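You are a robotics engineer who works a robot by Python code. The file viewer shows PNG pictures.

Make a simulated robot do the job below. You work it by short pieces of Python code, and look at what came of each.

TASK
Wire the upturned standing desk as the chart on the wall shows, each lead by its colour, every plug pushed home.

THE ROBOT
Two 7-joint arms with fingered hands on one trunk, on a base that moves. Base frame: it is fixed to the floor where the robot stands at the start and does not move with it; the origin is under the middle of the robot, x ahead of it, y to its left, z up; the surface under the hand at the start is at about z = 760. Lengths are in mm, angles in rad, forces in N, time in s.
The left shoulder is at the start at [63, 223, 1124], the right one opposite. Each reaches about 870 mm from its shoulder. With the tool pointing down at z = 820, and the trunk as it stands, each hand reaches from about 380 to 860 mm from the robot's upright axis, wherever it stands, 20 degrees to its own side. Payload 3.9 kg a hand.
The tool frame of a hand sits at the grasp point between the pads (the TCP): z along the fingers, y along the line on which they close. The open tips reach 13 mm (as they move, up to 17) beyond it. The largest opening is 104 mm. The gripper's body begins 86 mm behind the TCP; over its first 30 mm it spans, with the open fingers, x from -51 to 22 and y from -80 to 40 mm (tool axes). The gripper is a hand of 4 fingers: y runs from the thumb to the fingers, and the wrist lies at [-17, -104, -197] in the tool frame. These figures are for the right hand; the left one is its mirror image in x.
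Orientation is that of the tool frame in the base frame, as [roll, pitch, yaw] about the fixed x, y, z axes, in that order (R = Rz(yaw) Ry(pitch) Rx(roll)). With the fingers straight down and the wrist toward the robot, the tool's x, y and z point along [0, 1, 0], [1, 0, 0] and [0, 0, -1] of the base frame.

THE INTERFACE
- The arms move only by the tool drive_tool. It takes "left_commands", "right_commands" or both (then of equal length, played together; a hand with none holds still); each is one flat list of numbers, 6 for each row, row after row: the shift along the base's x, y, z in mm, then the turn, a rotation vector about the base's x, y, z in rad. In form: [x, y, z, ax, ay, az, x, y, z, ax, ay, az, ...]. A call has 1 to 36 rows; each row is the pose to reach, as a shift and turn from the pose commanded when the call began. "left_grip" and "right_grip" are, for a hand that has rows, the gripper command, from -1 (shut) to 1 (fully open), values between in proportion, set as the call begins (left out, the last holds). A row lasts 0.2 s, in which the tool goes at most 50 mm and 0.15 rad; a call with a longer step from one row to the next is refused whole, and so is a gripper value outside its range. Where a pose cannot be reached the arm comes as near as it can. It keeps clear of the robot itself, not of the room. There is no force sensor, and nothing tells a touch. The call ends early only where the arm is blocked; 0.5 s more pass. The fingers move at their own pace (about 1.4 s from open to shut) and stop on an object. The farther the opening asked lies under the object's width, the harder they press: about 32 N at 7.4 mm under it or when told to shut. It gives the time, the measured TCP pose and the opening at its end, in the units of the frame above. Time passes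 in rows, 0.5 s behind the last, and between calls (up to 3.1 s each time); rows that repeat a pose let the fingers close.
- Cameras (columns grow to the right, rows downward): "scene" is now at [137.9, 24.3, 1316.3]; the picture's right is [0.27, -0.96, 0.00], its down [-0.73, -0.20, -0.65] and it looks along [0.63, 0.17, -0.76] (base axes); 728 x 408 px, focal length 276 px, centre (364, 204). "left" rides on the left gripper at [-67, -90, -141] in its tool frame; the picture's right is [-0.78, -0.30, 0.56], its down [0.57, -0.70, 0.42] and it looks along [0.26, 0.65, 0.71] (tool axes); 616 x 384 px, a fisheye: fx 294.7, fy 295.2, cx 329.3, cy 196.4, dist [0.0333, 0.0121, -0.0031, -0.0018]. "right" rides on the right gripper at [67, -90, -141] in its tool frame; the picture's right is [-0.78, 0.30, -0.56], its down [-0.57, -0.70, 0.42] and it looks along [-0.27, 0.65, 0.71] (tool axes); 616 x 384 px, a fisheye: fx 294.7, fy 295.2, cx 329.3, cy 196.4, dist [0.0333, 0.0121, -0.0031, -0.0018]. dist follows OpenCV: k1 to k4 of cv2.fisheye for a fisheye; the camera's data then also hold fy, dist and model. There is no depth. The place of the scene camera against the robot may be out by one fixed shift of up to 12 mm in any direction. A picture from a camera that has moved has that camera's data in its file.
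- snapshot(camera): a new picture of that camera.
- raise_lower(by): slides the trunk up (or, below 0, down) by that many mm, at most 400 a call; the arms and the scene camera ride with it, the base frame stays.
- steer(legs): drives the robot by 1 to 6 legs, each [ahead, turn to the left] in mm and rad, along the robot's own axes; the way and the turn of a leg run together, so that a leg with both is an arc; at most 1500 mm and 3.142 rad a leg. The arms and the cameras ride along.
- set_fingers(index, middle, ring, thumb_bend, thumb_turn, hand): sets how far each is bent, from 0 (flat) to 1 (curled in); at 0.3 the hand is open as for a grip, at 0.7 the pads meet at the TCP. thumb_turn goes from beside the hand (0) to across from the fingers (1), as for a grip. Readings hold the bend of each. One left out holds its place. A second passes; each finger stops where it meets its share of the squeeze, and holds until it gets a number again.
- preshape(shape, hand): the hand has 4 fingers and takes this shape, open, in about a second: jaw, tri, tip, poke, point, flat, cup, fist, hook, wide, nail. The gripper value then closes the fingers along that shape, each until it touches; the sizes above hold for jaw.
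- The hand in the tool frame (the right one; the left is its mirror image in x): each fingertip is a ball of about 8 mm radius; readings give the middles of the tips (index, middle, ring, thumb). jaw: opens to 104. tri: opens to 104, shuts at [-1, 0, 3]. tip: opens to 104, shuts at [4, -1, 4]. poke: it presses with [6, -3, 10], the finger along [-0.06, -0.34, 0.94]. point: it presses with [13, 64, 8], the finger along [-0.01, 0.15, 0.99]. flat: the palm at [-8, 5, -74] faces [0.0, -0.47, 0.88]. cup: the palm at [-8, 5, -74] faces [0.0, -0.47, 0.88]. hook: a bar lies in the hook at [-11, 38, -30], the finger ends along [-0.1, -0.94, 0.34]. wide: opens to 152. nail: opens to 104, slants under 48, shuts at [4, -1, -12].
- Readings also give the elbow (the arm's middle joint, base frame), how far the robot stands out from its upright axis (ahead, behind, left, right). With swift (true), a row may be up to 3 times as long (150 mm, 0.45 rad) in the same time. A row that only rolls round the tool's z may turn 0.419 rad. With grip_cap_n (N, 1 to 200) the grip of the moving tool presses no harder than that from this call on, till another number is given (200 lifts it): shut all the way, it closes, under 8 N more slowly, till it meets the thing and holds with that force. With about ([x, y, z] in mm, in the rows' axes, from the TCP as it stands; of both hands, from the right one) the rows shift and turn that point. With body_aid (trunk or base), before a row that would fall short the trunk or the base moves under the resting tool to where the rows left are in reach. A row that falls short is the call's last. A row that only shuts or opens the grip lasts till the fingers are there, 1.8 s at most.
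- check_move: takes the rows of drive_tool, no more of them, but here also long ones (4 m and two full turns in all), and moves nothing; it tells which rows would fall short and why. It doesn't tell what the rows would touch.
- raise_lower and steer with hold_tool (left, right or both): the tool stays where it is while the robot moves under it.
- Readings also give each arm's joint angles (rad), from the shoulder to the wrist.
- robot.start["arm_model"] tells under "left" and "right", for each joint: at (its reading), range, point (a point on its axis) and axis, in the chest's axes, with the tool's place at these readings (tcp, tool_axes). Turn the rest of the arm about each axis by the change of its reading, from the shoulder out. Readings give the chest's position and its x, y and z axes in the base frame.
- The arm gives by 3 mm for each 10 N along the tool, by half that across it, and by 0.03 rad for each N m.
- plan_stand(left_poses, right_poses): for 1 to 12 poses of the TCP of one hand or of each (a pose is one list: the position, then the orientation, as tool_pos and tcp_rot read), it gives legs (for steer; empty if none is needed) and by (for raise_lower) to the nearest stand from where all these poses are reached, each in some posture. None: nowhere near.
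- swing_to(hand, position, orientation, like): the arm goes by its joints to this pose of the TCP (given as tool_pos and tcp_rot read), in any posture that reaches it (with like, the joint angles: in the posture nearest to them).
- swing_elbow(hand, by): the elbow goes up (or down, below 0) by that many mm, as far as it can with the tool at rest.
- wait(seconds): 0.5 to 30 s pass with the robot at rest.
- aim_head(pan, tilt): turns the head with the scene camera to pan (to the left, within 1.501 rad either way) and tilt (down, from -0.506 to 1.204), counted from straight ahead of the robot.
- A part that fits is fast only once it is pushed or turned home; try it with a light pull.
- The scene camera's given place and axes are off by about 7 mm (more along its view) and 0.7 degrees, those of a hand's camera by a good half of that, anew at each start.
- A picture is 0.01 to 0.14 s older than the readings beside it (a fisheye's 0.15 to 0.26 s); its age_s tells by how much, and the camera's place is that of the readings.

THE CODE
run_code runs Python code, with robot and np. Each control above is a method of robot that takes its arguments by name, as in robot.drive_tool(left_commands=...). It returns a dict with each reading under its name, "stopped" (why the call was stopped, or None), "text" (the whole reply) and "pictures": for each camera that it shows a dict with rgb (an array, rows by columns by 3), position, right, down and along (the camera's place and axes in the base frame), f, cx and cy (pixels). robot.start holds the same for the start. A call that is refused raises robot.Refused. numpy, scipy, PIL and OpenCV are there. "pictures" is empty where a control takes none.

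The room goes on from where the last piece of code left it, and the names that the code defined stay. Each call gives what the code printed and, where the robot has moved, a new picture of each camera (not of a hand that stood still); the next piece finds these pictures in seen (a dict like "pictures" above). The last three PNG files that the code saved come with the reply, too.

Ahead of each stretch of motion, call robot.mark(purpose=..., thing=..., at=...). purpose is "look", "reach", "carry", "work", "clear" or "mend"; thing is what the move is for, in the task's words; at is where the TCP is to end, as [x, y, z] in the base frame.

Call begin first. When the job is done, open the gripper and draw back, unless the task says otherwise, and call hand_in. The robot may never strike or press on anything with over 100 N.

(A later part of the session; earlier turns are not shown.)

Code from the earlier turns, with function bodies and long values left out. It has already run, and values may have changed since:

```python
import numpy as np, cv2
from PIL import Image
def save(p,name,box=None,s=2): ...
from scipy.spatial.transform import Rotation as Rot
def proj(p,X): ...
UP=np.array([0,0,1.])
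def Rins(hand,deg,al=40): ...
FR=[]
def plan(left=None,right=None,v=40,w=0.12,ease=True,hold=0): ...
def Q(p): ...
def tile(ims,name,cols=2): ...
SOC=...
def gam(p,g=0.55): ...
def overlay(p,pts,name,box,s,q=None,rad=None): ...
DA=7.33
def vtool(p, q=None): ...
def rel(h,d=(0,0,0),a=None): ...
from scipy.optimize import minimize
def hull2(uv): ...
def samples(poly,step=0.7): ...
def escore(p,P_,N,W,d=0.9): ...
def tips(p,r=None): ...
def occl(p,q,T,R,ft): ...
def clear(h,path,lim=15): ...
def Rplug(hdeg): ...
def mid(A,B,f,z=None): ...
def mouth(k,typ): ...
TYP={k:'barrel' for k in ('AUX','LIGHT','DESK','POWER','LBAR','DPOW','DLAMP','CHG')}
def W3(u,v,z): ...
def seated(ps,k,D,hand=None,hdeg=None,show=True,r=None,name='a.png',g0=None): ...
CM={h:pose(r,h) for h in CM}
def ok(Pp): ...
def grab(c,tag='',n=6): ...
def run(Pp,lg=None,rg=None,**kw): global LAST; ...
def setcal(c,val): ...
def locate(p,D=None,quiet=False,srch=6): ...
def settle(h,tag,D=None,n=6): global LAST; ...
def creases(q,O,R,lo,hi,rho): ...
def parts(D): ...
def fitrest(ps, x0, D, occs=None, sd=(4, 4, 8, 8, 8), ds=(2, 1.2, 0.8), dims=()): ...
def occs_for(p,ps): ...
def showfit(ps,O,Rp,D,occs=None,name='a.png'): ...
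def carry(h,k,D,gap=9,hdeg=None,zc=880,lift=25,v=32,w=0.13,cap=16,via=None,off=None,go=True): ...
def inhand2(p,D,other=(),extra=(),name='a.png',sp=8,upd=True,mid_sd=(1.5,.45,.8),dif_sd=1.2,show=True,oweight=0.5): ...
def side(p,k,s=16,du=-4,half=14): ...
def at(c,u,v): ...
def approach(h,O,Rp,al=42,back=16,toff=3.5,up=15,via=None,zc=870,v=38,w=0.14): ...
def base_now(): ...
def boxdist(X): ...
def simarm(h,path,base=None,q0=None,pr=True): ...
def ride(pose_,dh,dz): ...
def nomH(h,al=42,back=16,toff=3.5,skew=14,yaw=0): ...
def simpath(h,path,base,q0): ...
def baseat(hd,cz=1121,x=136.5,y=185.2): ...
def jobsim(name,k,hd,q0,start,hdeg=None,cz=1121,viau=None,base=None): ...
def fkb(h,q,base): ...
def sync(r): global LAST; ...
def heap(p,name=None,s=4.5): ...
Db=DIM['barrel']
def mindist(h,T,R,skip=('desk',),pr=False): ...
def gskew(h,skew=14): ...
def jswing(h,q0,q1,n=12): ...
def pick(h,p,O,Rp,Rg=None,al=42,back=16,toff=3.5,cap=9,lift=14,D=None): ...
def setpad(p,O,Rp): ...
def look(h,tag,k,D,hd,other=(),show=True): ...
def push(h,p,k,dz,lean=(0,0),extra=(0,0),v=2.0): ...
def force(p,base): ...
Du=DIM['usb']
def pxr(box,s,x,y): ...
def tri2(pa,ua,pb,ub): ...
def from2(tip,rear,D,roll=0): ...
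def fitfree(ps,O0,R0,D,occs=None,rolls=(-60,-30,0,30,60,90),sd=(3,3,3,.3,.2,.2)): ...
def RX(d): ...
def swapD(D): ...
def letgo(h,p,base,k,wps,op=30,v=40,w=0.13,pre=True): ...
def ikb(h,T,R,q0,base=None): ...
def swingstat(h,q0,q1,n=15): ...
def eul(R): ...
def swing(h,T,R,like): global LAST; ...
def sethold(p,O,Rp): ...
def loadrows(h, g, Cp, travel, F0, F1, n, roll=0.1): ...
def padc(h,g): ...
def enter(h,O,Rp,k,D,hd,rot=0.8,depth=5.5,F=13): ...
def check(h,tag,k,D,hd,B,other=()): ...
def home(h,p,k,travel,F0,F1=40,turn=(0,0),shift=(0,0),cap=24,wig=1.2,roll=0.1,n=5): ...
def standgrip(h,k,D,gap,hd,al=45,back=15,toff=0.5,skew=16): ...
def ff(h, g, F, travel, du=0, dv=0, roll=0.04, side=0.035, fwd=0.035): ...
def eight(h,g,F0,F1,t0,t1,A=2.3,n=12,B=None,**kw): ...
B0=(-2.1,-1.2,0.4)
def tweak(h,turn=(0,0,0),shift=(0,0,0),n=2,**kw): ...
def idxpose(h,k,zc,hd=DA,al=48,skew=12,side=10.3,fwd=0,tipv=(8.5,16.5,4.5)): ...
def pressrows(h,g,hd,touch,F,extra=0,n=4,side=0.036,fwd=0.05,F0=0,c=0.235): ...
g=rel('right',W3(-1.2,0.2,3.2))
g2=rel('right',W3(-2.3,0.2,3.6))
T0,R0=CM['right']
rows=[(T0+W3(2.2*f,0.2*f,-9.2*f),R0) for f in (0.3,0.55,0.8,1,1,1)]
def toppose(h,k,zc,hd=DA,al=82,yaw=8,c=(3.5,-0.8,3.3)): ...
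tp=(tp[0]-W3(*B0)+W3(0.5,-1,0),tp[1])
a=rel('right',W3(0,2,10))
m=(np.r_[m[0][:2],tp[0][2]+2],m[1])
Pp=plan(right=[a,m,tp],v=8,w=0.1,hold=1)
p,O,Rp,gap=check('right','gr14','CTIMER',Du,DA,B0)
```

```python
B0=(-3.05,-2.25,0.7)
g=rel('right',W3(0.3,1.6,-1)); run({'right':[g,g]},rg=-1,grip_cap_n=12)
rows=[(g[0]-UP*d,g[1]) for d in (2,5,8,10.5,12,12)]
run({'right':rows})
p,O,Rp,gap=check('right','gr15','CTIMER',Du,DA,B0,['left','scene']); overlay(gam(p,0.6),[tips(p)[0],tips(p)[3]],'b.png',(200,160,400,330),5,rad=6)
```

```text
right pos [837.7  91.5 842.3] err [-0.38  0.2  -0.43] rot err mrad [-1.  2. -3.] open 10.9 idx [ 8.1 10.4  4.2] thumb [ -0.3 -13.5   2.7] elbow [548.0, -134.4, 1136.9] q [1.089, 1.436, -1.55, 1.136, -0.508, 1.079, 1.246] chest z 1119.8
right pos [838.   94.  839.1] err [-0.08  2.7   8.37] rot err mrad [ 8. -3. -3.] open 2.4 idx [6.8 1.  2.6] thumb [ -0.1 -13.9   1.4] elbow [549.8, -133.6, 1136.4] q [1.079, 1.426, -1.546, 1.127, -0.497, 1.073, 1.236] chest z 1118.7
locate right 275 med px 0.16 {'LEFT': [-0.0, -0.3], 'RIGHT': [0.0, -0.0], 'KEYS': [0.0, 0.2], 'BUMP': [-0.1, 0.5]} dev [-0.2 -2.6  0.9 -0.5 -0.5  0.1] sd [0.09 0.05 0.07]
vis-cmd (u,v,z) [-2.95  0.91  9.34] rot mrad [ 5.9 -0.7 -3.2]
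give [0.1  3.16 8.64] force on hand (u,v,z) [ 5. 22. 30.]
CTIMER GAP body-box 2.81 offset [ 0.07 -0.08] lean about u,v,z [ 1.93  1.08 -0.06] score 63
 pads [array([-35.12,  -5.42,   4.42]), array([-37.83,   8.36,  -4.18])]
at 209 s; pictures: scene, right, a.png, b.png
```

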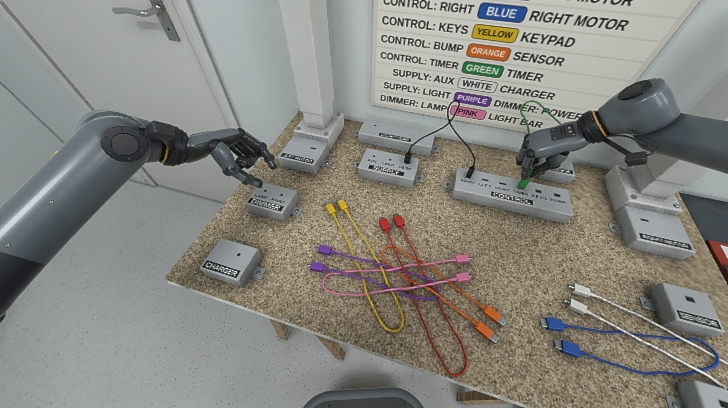

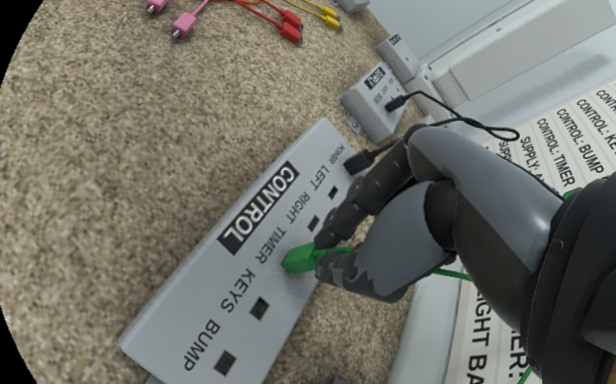

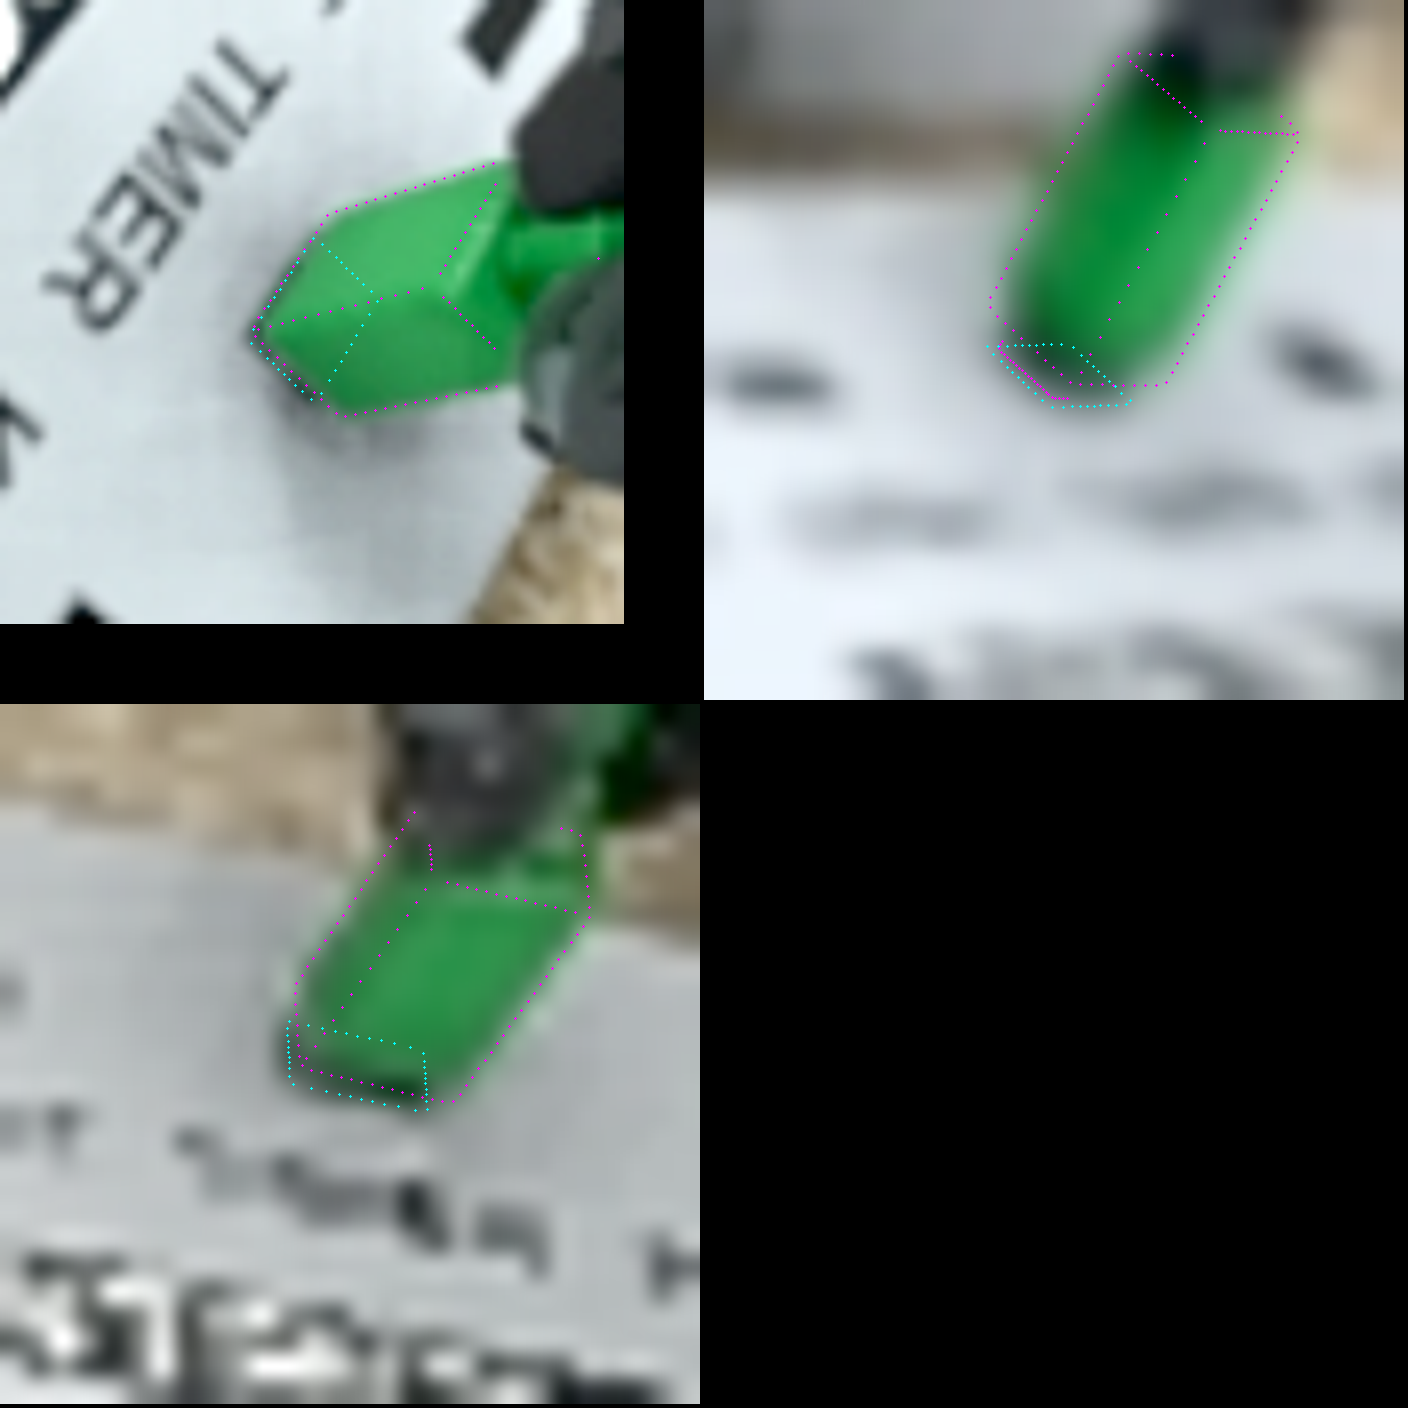

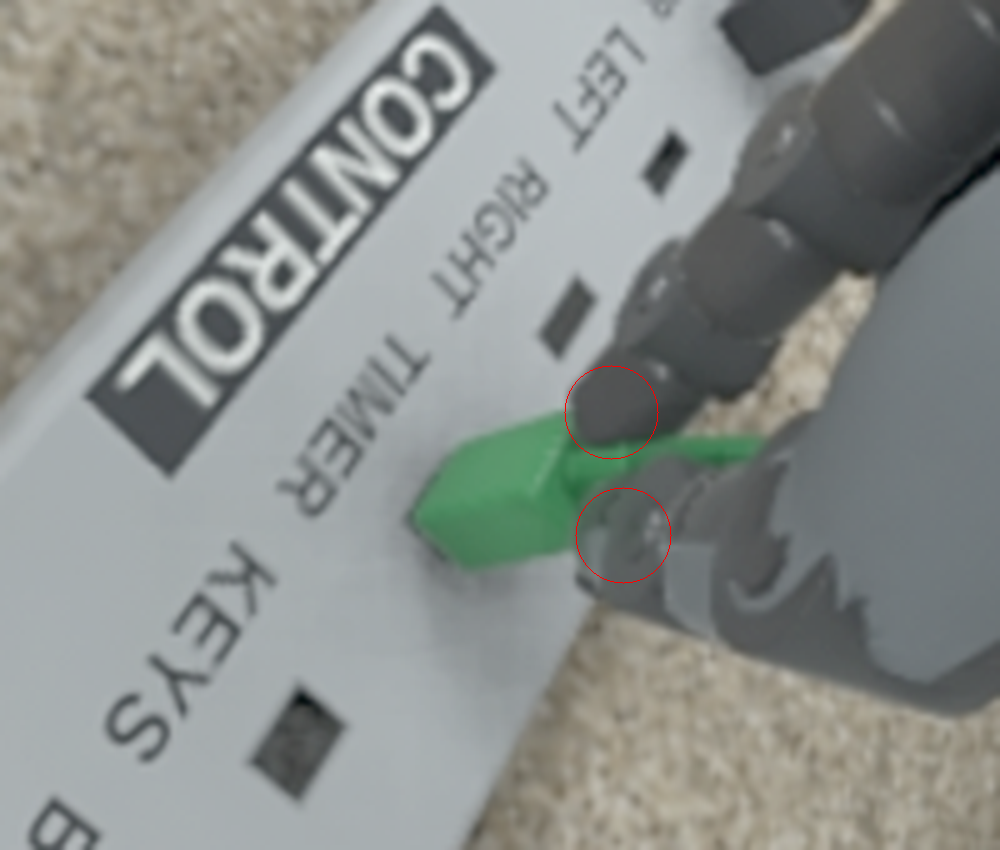

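```python
def seat2(ps,k,D,hand=None,hdeg=None,show=True,name='a.png',wts=None,quiet=False,g0=None):
    qs=[Q(p) for p in ps]; R0=Rplug(DA if hdeg is None else hdeg); body=parts(D)[0]; occs=[[] for _ in ps]; wts=wts or [1]+[0.5]*(len(ps)-1)
    if hand is not None:
        own=[p for p in ps if p['cam']==hand][0]; T,R=vtool(own); ft=own['r'][hand+'_fingertips']; occs=[occl(p,q,T,R,ft) for p,q in zip(ps,qs)]
    def un(x):
        Rp=Rot.from_rotvec(W3(x[3],x[4],x[5])/20).as_matrix()@R0; pv=max(D['l']-x[2],0)/2
        return SOC[k]+W3(x[0],x[1],-pv)-Rp[:,0]*(x[2]+pv),Rp
    def pts(q,O,Rp,oc):
        P_,N,w=samples(hull2(proj(q,O+body@Rp.T))); W=np.full(len(P_),w)
        for uv,n,w in creases(q,O,Rp,[-D['L'],-D['W']/2,-D['T']/2],[0,D['W']/2,D['T']/2],D['rho']): P_=np.r_[P_,uv];N=np.r_[N,n];W=np.r_[W,w]
        oc=list(oc)+[(proj(q,O-Rp[:,0]*(D['L']+z_)),3.4/np.linalg.norm(O-q['position'])*q['f']) for z_ in (3,7,11)]
        C=np.array([c for c,_ in oc]); r_=np.array([x for _,x in oc]); return P_,N,W*np.clip((np.linalg.norm(P_[:,None]-C[None],axis=2)-r_).min(1),0,1)
    def f(x,d):
        O,Rp=un(x); s=sum(w*escore(p,*pts(q,O,Rp,oc),d) for w,p,q,oc in zip(wts,ps,qs,occs))/sum(wts)
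        return -s+1.0*((x[:2]/0.35)**2).sum()+0.25*((x[3:]/20/[.06,.06,.03 if D['t'] else .2])**2).sum()+3*min(x[2]-0.2,0)**2
    out=[]
    st=sorted([np.array([0,0,g,0,0,0.]) for g in np.arange(0.3,D['l']+2,1.5)],key=lambda x:f(x,1.4))[:2]
    for x in st:
        for d in (1.5,0.8): x=minimize(f,x,args=(d,),method='Nelder-Mead',options=dict(initial_simplex=np.r_[[x],x+np.eye(6)*.7],xatol=.02,fatol=.003,maxfev=600)).x
        out.append((f(x,.8),x))
    sc,x=min(out,key=lambda t:t[0]); O,Rp=un(x); lean=np.degrees(x[3:]/20)
    if not quiet: print(k,ps[0]['tag'],'GAP %.2f'%x[2],'offset',x[:2],'lean',lean,'score %.0f'%-sc)
    if show:
        ims=[]
        for p,q,oc in zip(ps,qs,occs):
            hf=int(np.clip(25/np.linalg.norm(O-p['position'])*p['f'],12,50)); s_=int(300/hf); c=proj(q,O-Rp[:,0]*11); box=np.array([c[0]-hf,c[1]-hf,c[0]+hf,c[1]+hf]).round().astype(int)
            a=np.array(Image.fromarray(p['rgb']).crop(tuple(box))).astype(float); lo,hi=np.percentile(a,0.5),np.percentile(a,99.7); a=(np.clip((a-lo)/(hi-lo+1),0,1)**0.7*255).astype(np.uint8)
            im=np.array(Image.fromarray(a).resize((2*hf*s_,2*hf*s_),Image.BICUBIC)); P_,N,W=pts(q,O,Rp,oc)
            for u,w in zip(P_,W):
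                if w>0.05: u=(u+.5-box[:2])*s_; cv2.circle(im,(int(round(u[0])),int(round(u[1]))),1,(255,0,255),-1)
            for X in mouth(k,TYP[k]):
                u=(proj(q,X)+.5-box[:2])*s_; cv2.circle(im,(int(round(u[0])),int(round(u[1]))),1,(0,255,255),-1)
            ims.append(im)
        tile(ims,name,min(3,len(ims)))
    return O,Rp,x[2],lean
def last(cam,tag): return [x for x in FR if x['cam']==cam and x['tag']==tag and 'fn' in x][-1]
for i in range(1,16): seat2([last('right','gr%d'%i)],'CTIMER',Du,'right',show=False)
seat2([p,last('left','gr15'),last('scene','gr15')],'CTIMER',Du,'right')
```

```text
CTIMER gr1 GAP 5.44 offset [-0.03  0.03] lean [0.11 4.15 1.29] score 62
CTIMER gr2 GAP 5.22 offset [-0.01  0.02] lean [-3.15  1.18  1.08] score 51
CTIMER gr3 GAP 4.94 offset [0.01 0.04] lean [-3.12  1.88 -0.44] score 53
CTIMER gr4 GAP 4.99 offset [-0.04  0.09] lean [-0.81  1.82  4.43] score 54
CTIMER gr5 GAP 5.04 offset [ 0.04 -0.01] lean [-3.71  0.55  0.53] score 54
CTIMER gr6 GAP 5.07 offset [ 0.06 -0.05] lean [-4.25  0.56  0.18] score 54
CTIMER gr7 GAP 5.08 offset [ 0.05 -0.07] lean [-2.66  1.48  0.02] score 55
CTIMER gr8 GAP 5.02 offset [0.   0.01] lean [-0.79  0.98 -0.05] score 54
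CTIMER gr9 GAP 4.87 offset [ 0.01 -0.01] lean [-2.49  0.94  2.94] score 57
CTIMER gr10 GAP 4.83 offset [ 0.   -0.01] lean [-3.05  2.51  0.27] score 56
CTIMER gr11 GAP 5.10 offset [-0.01  0.  ] lean [-2.72  1.64 -0.29] score 56
CTIMER gr12 GAP 4.83 offset [ 0.03 -0.04] lean [-2.72  1.97 -0.21] score 56
CTIMER gr13 GAP 4.83 offset [-0.01 -0.01] lean [3.72 3.49 1.83] score 55
CTIMER gr14 GAP 2.96 offset [0.01 0.  ] lean [ 1.85  2.28 -1.14] score 50
CTIMER gr15 GAP 3.15 offset [-0.04  0.01] lean [-1.52  4.24  0.19] score 50
CTIMER gr15 GAP 4.69 offset [-0.05 -0.02] lean [1.14 2.59 0.1 ] score 53
at 209 s; pictures: a.png
```

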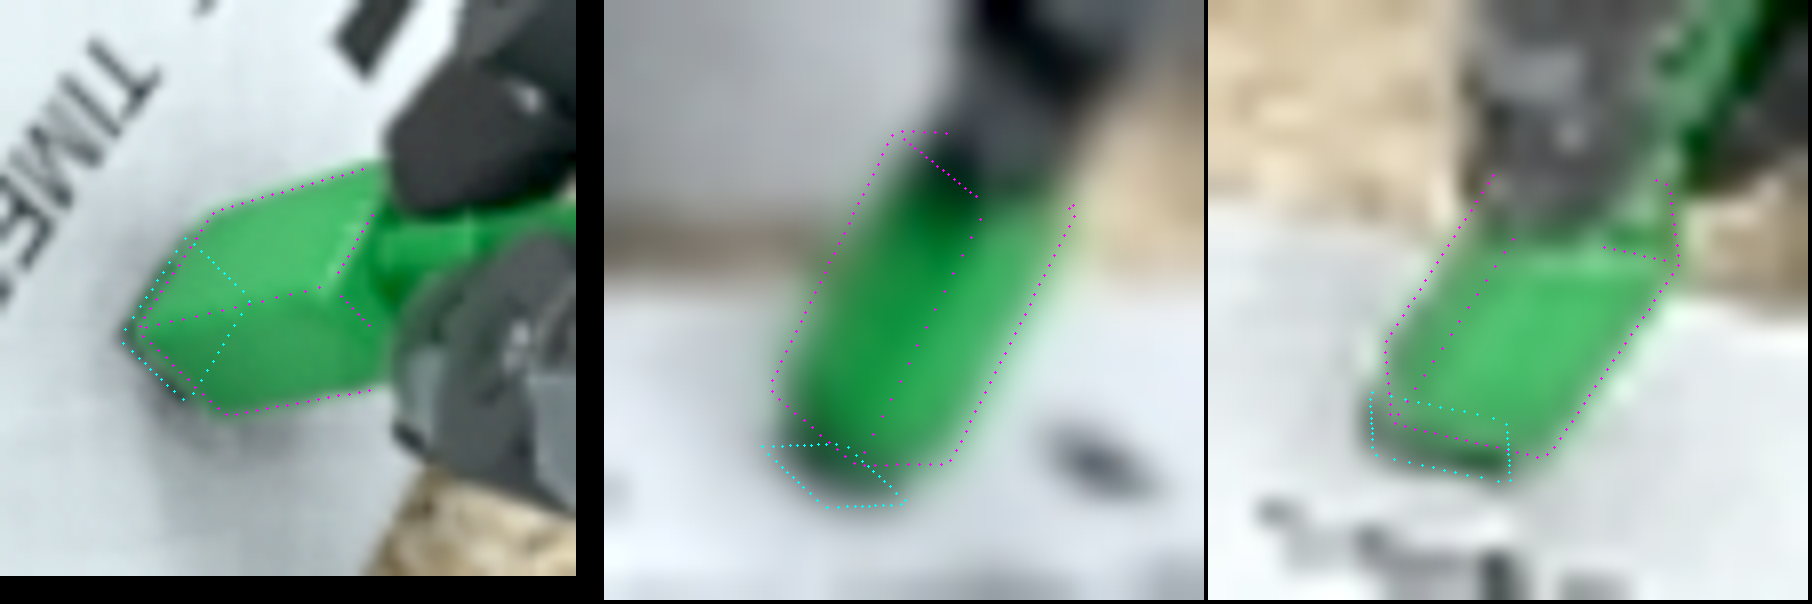

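```python
g=rel('right',W3(-0.6,3.2,7)); g2=rel('right',W3(-1.9,4.0,7.5)); run({'right':[mid(CM['right'],g,0.5),g,g2,g2]})
def check2(h,tag,k,D,hd,B,other=('left','scene')):
    p=settle(h,tag,D); F=force(p,B); ot=[locate(grab(c,tag,6),quiet=True) for c in other]; O,Rp,gap,lean=seat2([p]+ot,k,D,h,hd); return p,O,Rp,gap,lean
p,O,Rp,gap,lean=check2('right','gr16','CTIMER',Du,DA,B0); save(gam(p,0.6),'b.png',(200,160,400,330),5)
```

```text
right pos [836.9  95.5 839.5] err [1.22 0.48 1.27] rot err mrad [ 3.  0. -2.] open 0.1 idx [6.8 1.  2.6] thumb [ -3.  -12.5   2.3] elbow [548.9, -136.4, 1136.5] q [1.084, 1.436, -1.546, 1.148, -0.511, 1.065, 1.251] chest z 1119.2
locate right 280 med px 0.16 {'AUX': [-0.3, -0.3], 'LEFT': [-0.0, -0.3], 'RIGHT': [-0.0, -0.1], 'KEYS': [0.0, 0.2]} dev [-0.1 -4.  -0.3 -2.3  0.4  0. ] sd [0.09 0.05 0.07]
vis-cmd (u,v,z) [-2.72 -1.56  2.5 ] rot mrad [-0.   1.6 -3.1]
give [0.33 0.69 1.8 ] force on hand (u,v,z) [3. 5. 6.]
CTIMER gr16 GAP 4.22 offset [-0.03  0.01] lean [-0.75 -0.16 -0.42] score 54
at 211 s; pictures: scene, a.png, b.png
```

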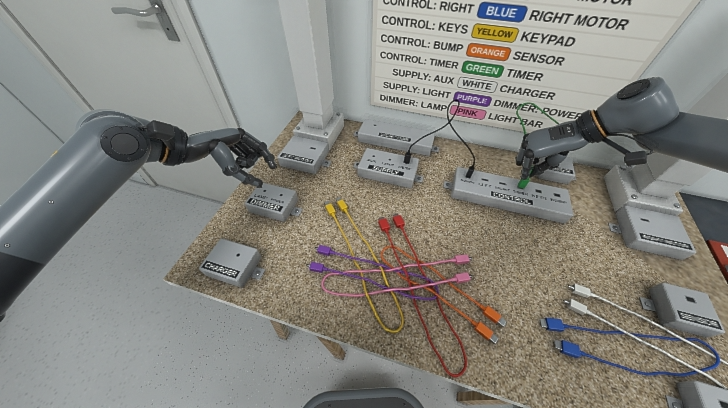

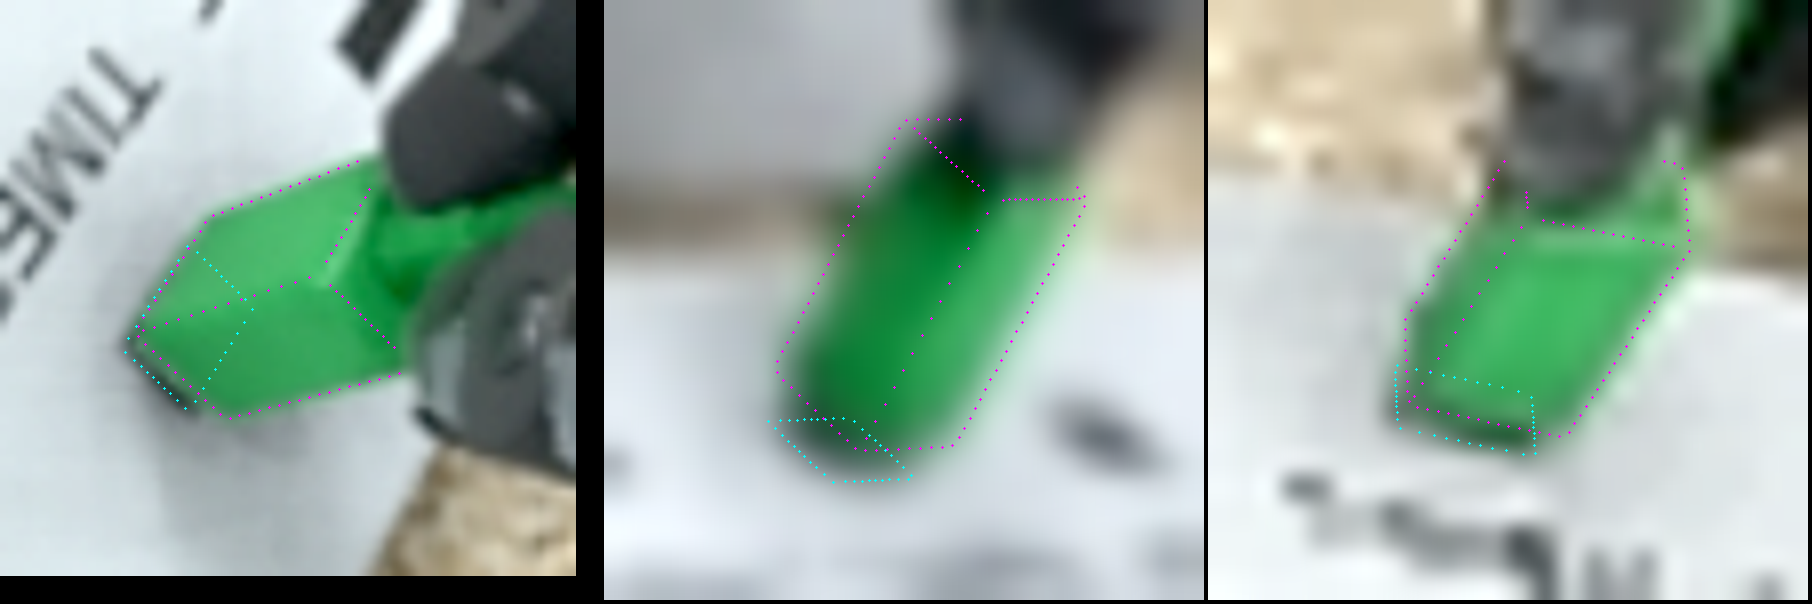

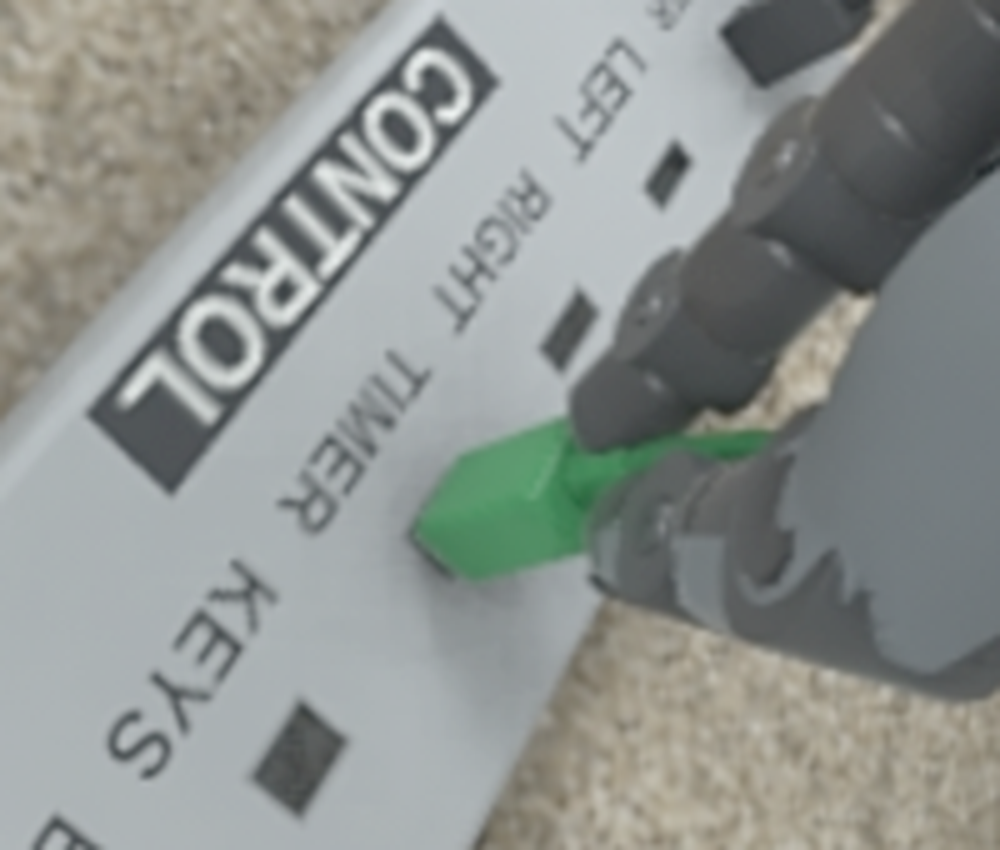

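```python
T0,R0=CM['right']
run({'right':[(T0+W3(0.8*f,-0.4*f,-12*f),R0) for f in (0.2,0.4,0.6,0.8,1,1)]})
p,O,Rp,gap,lean=check2('right','gr17','CTIMER',Du,DA,B0); save(gam(p,0.6),'b.png',(200,160,400,330),5)
```

```text
right pos [837.1  98.3 833.6] err [0.57 3.57 7.37] rot err mrad [ 4. -0. -1.] open 0.1 idx [ 6.3 -3.7  2.8] thumb [-4.7 -9.7  1.4] elbow [550.9, -133.7, 1131.2] q [1.072, 1.419, -1.545, 1.134, -0.503, 1.059, 1.239] chest z 1118.0
locate right 274 med px 0.16 {'LEFT': [-0.0, -0.3], 'RIGHT': [-0.1, -0.1], 'KEYS': [0.0, 0.3]} dev [-0.7 -3.2 -0.5 -2.   1.1 -1. ] sd [0.09 0.05 0.06]
vis-cmd (u,v,z) [-2.77  1.32  8.44] rot mrad [ 3.4  0.4 -2.3]
give [0.28 3.57 7.74] force on hand (u,v,z) [ 5. 24. 27.]
CTIMER gr17 GAP 0.58 offset [ 0.   -0.03] lean [ 1.91  0.13 -0.59] score 56
at 212 s; pictures: scene, right, a.png, b.png
```

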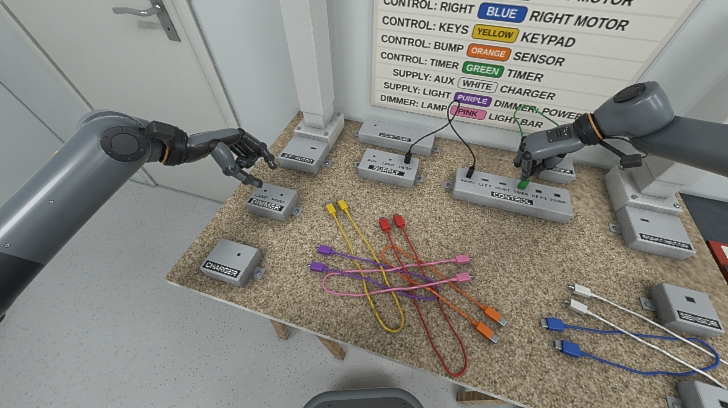

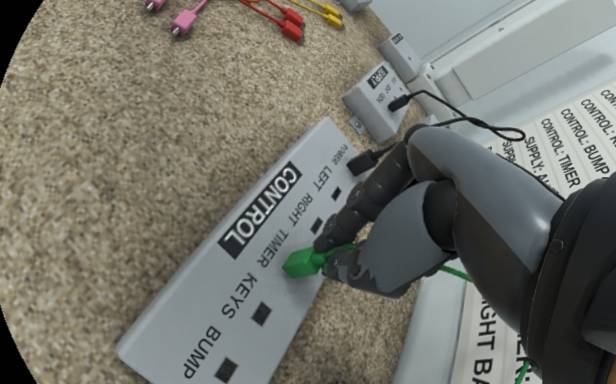

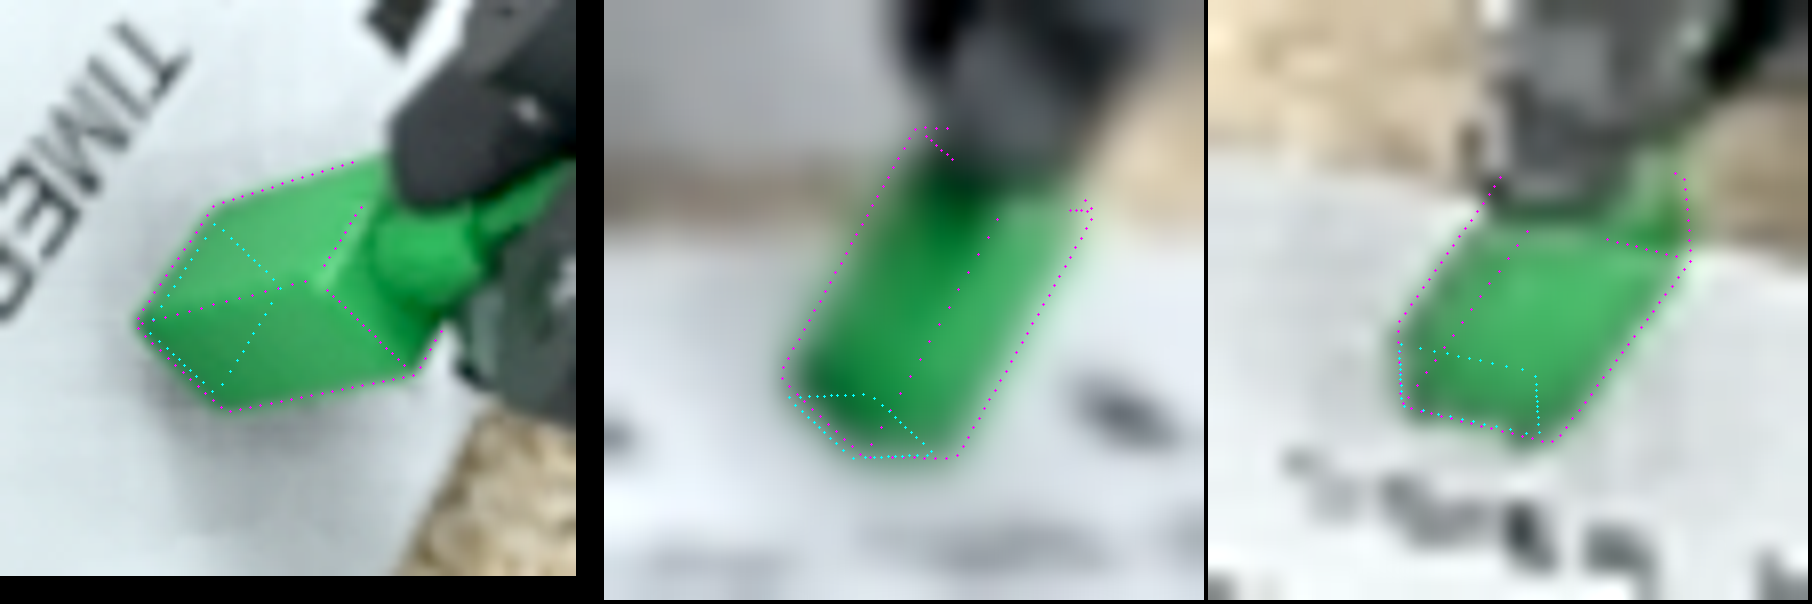

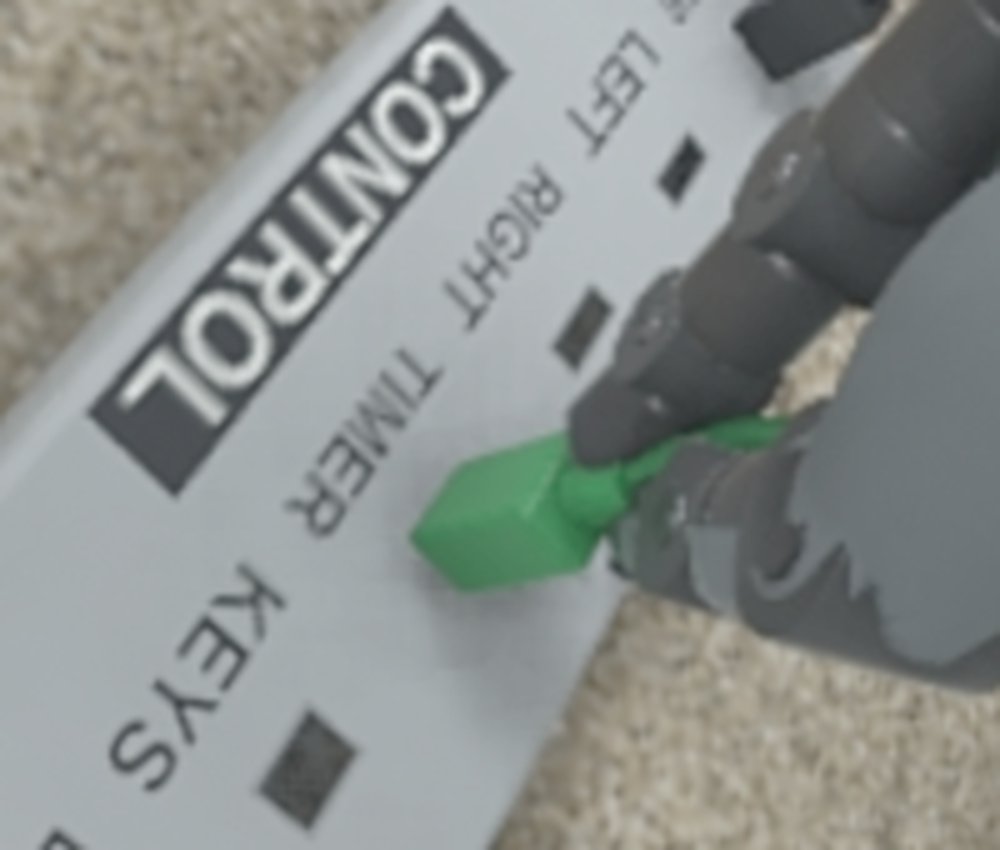

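```python
T0,R0=CM['right']
run({'right':[(T0+W3(*d),R0) for d in ((-0.3,2,0),(-0.5,3.8,-0.5),(-0.5,4.2,-1),(-0.5,4.2,-1))]})
p,O,Rp,gap,lean=check2('right','gr18','CTIMER',Du,DA,B0)
ll=last('left','gr18'); s=last('scene','gr18')
seat2([ll,p,s],'DESK',Db,name='b.png',wts=[1,1,0.5])
```

```text
right pos [835.5 101.6 831.8] err [0.   2.77 6.57] rot err mrad [ 4. -0. -1.] open 0.1 idx [ 5.3 -5.1  0.3] thumb [-5.1 -7.5  0.8] elbow [550.9, -133.7, 1131.2] q [1.072, 1.415, -1.545, 1.138, -0.506, 1.052, 1.244] chest z 1117.9
locate right 269 med px 0.15 {'AUX': [-0.3, -0.4], 'LEFT': [-0.0, -0.2], 'KEYS': [-0.0, 0.3]} dev [-0.6 -3.2 -1.9  0.7 -0.3 -0.5] sd [0.09 0.05 0.07]
vis-cmd (u,v,z) [-2.83  0.38  8.07] rot mrad [ 2.7  0.4 -2.2]
give [0.22 2.63 7.37] force on hand (u,v,z) [ 5. 18. 25.]
CTIMER gr18 GAP 0.18 offset [-0.02  0.  ] lean [ 0.95 -0.32 -0.79] score 56
DESK gr18 GAP 3.71 offset [ 0.01 -0.02] lean [ 1.26  2.08 -4.39] score 65
at 213 s; pictures: scene, right, a.png, b.png
```

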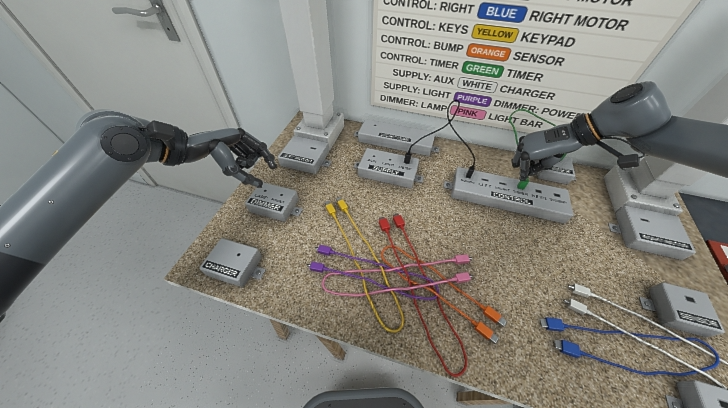

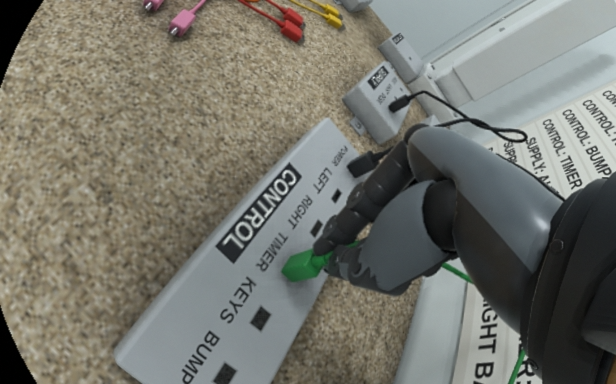

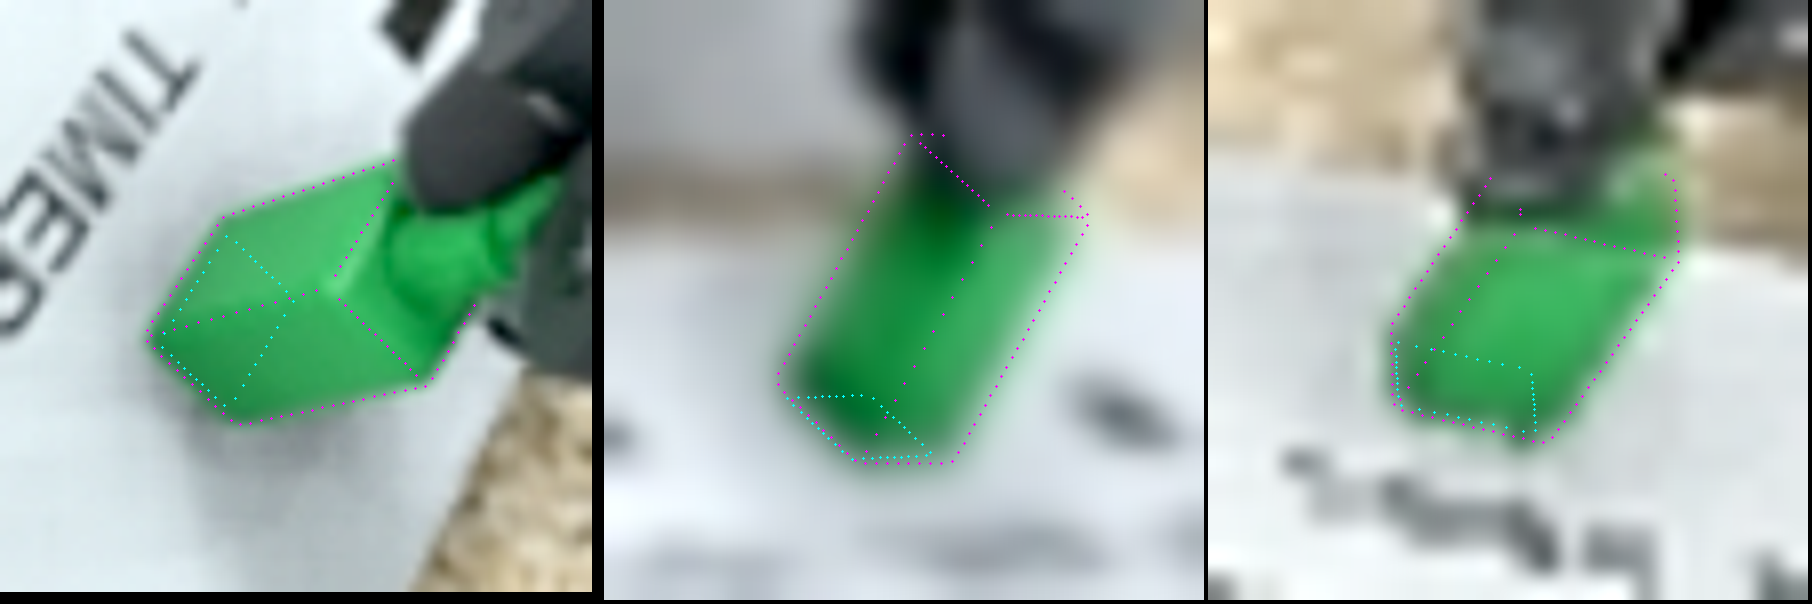

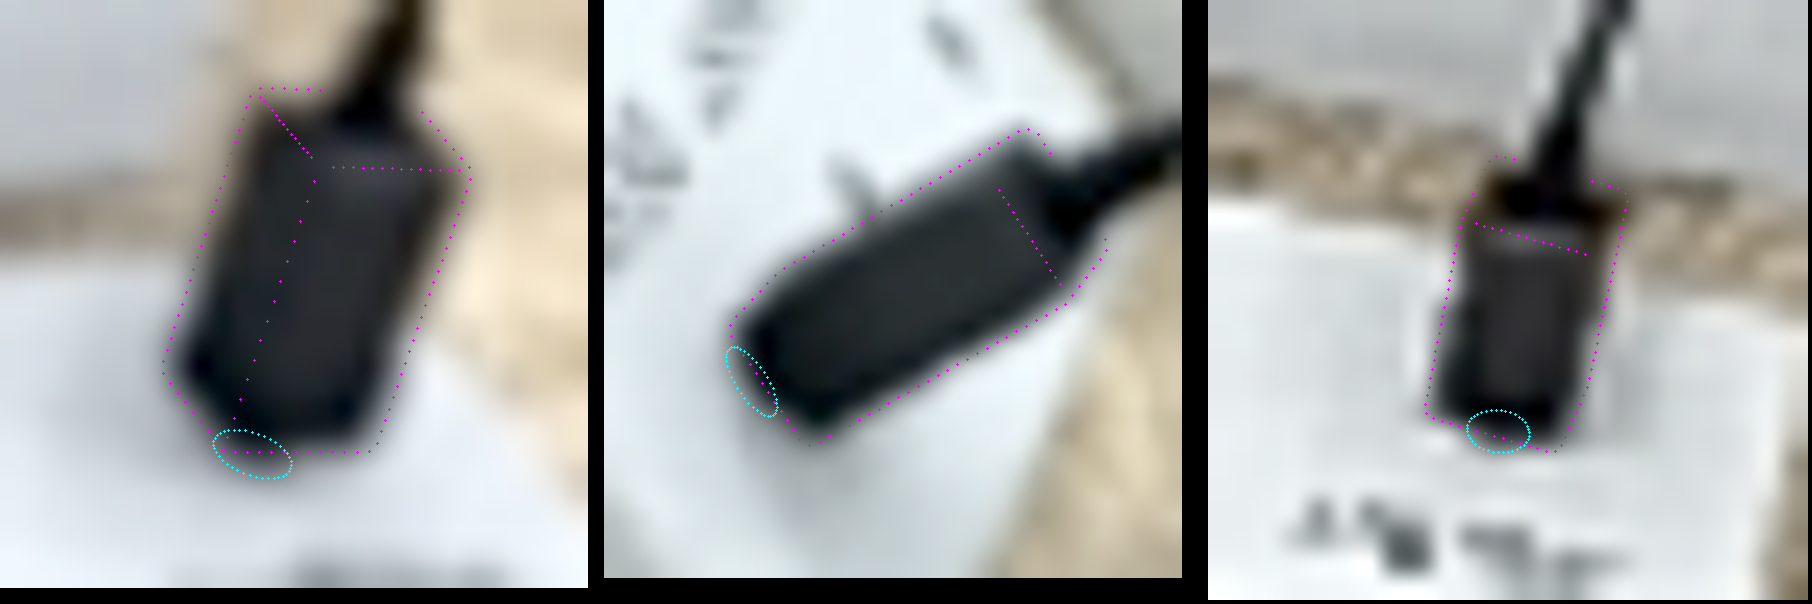

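```python
ps=locate(grab('scene','s20',4),quiet=True); pl=locate(grab('left','s20',4),quiet=True); pr_=locate(grab('right','s20',4),quiet=True)
save(ps,'a.png',s=2); save(pl,'b.png',s=2); save(pr_,'c.png',s=2)
```

```text
at 213 s; pictures: a.png, b.png, c.png
```

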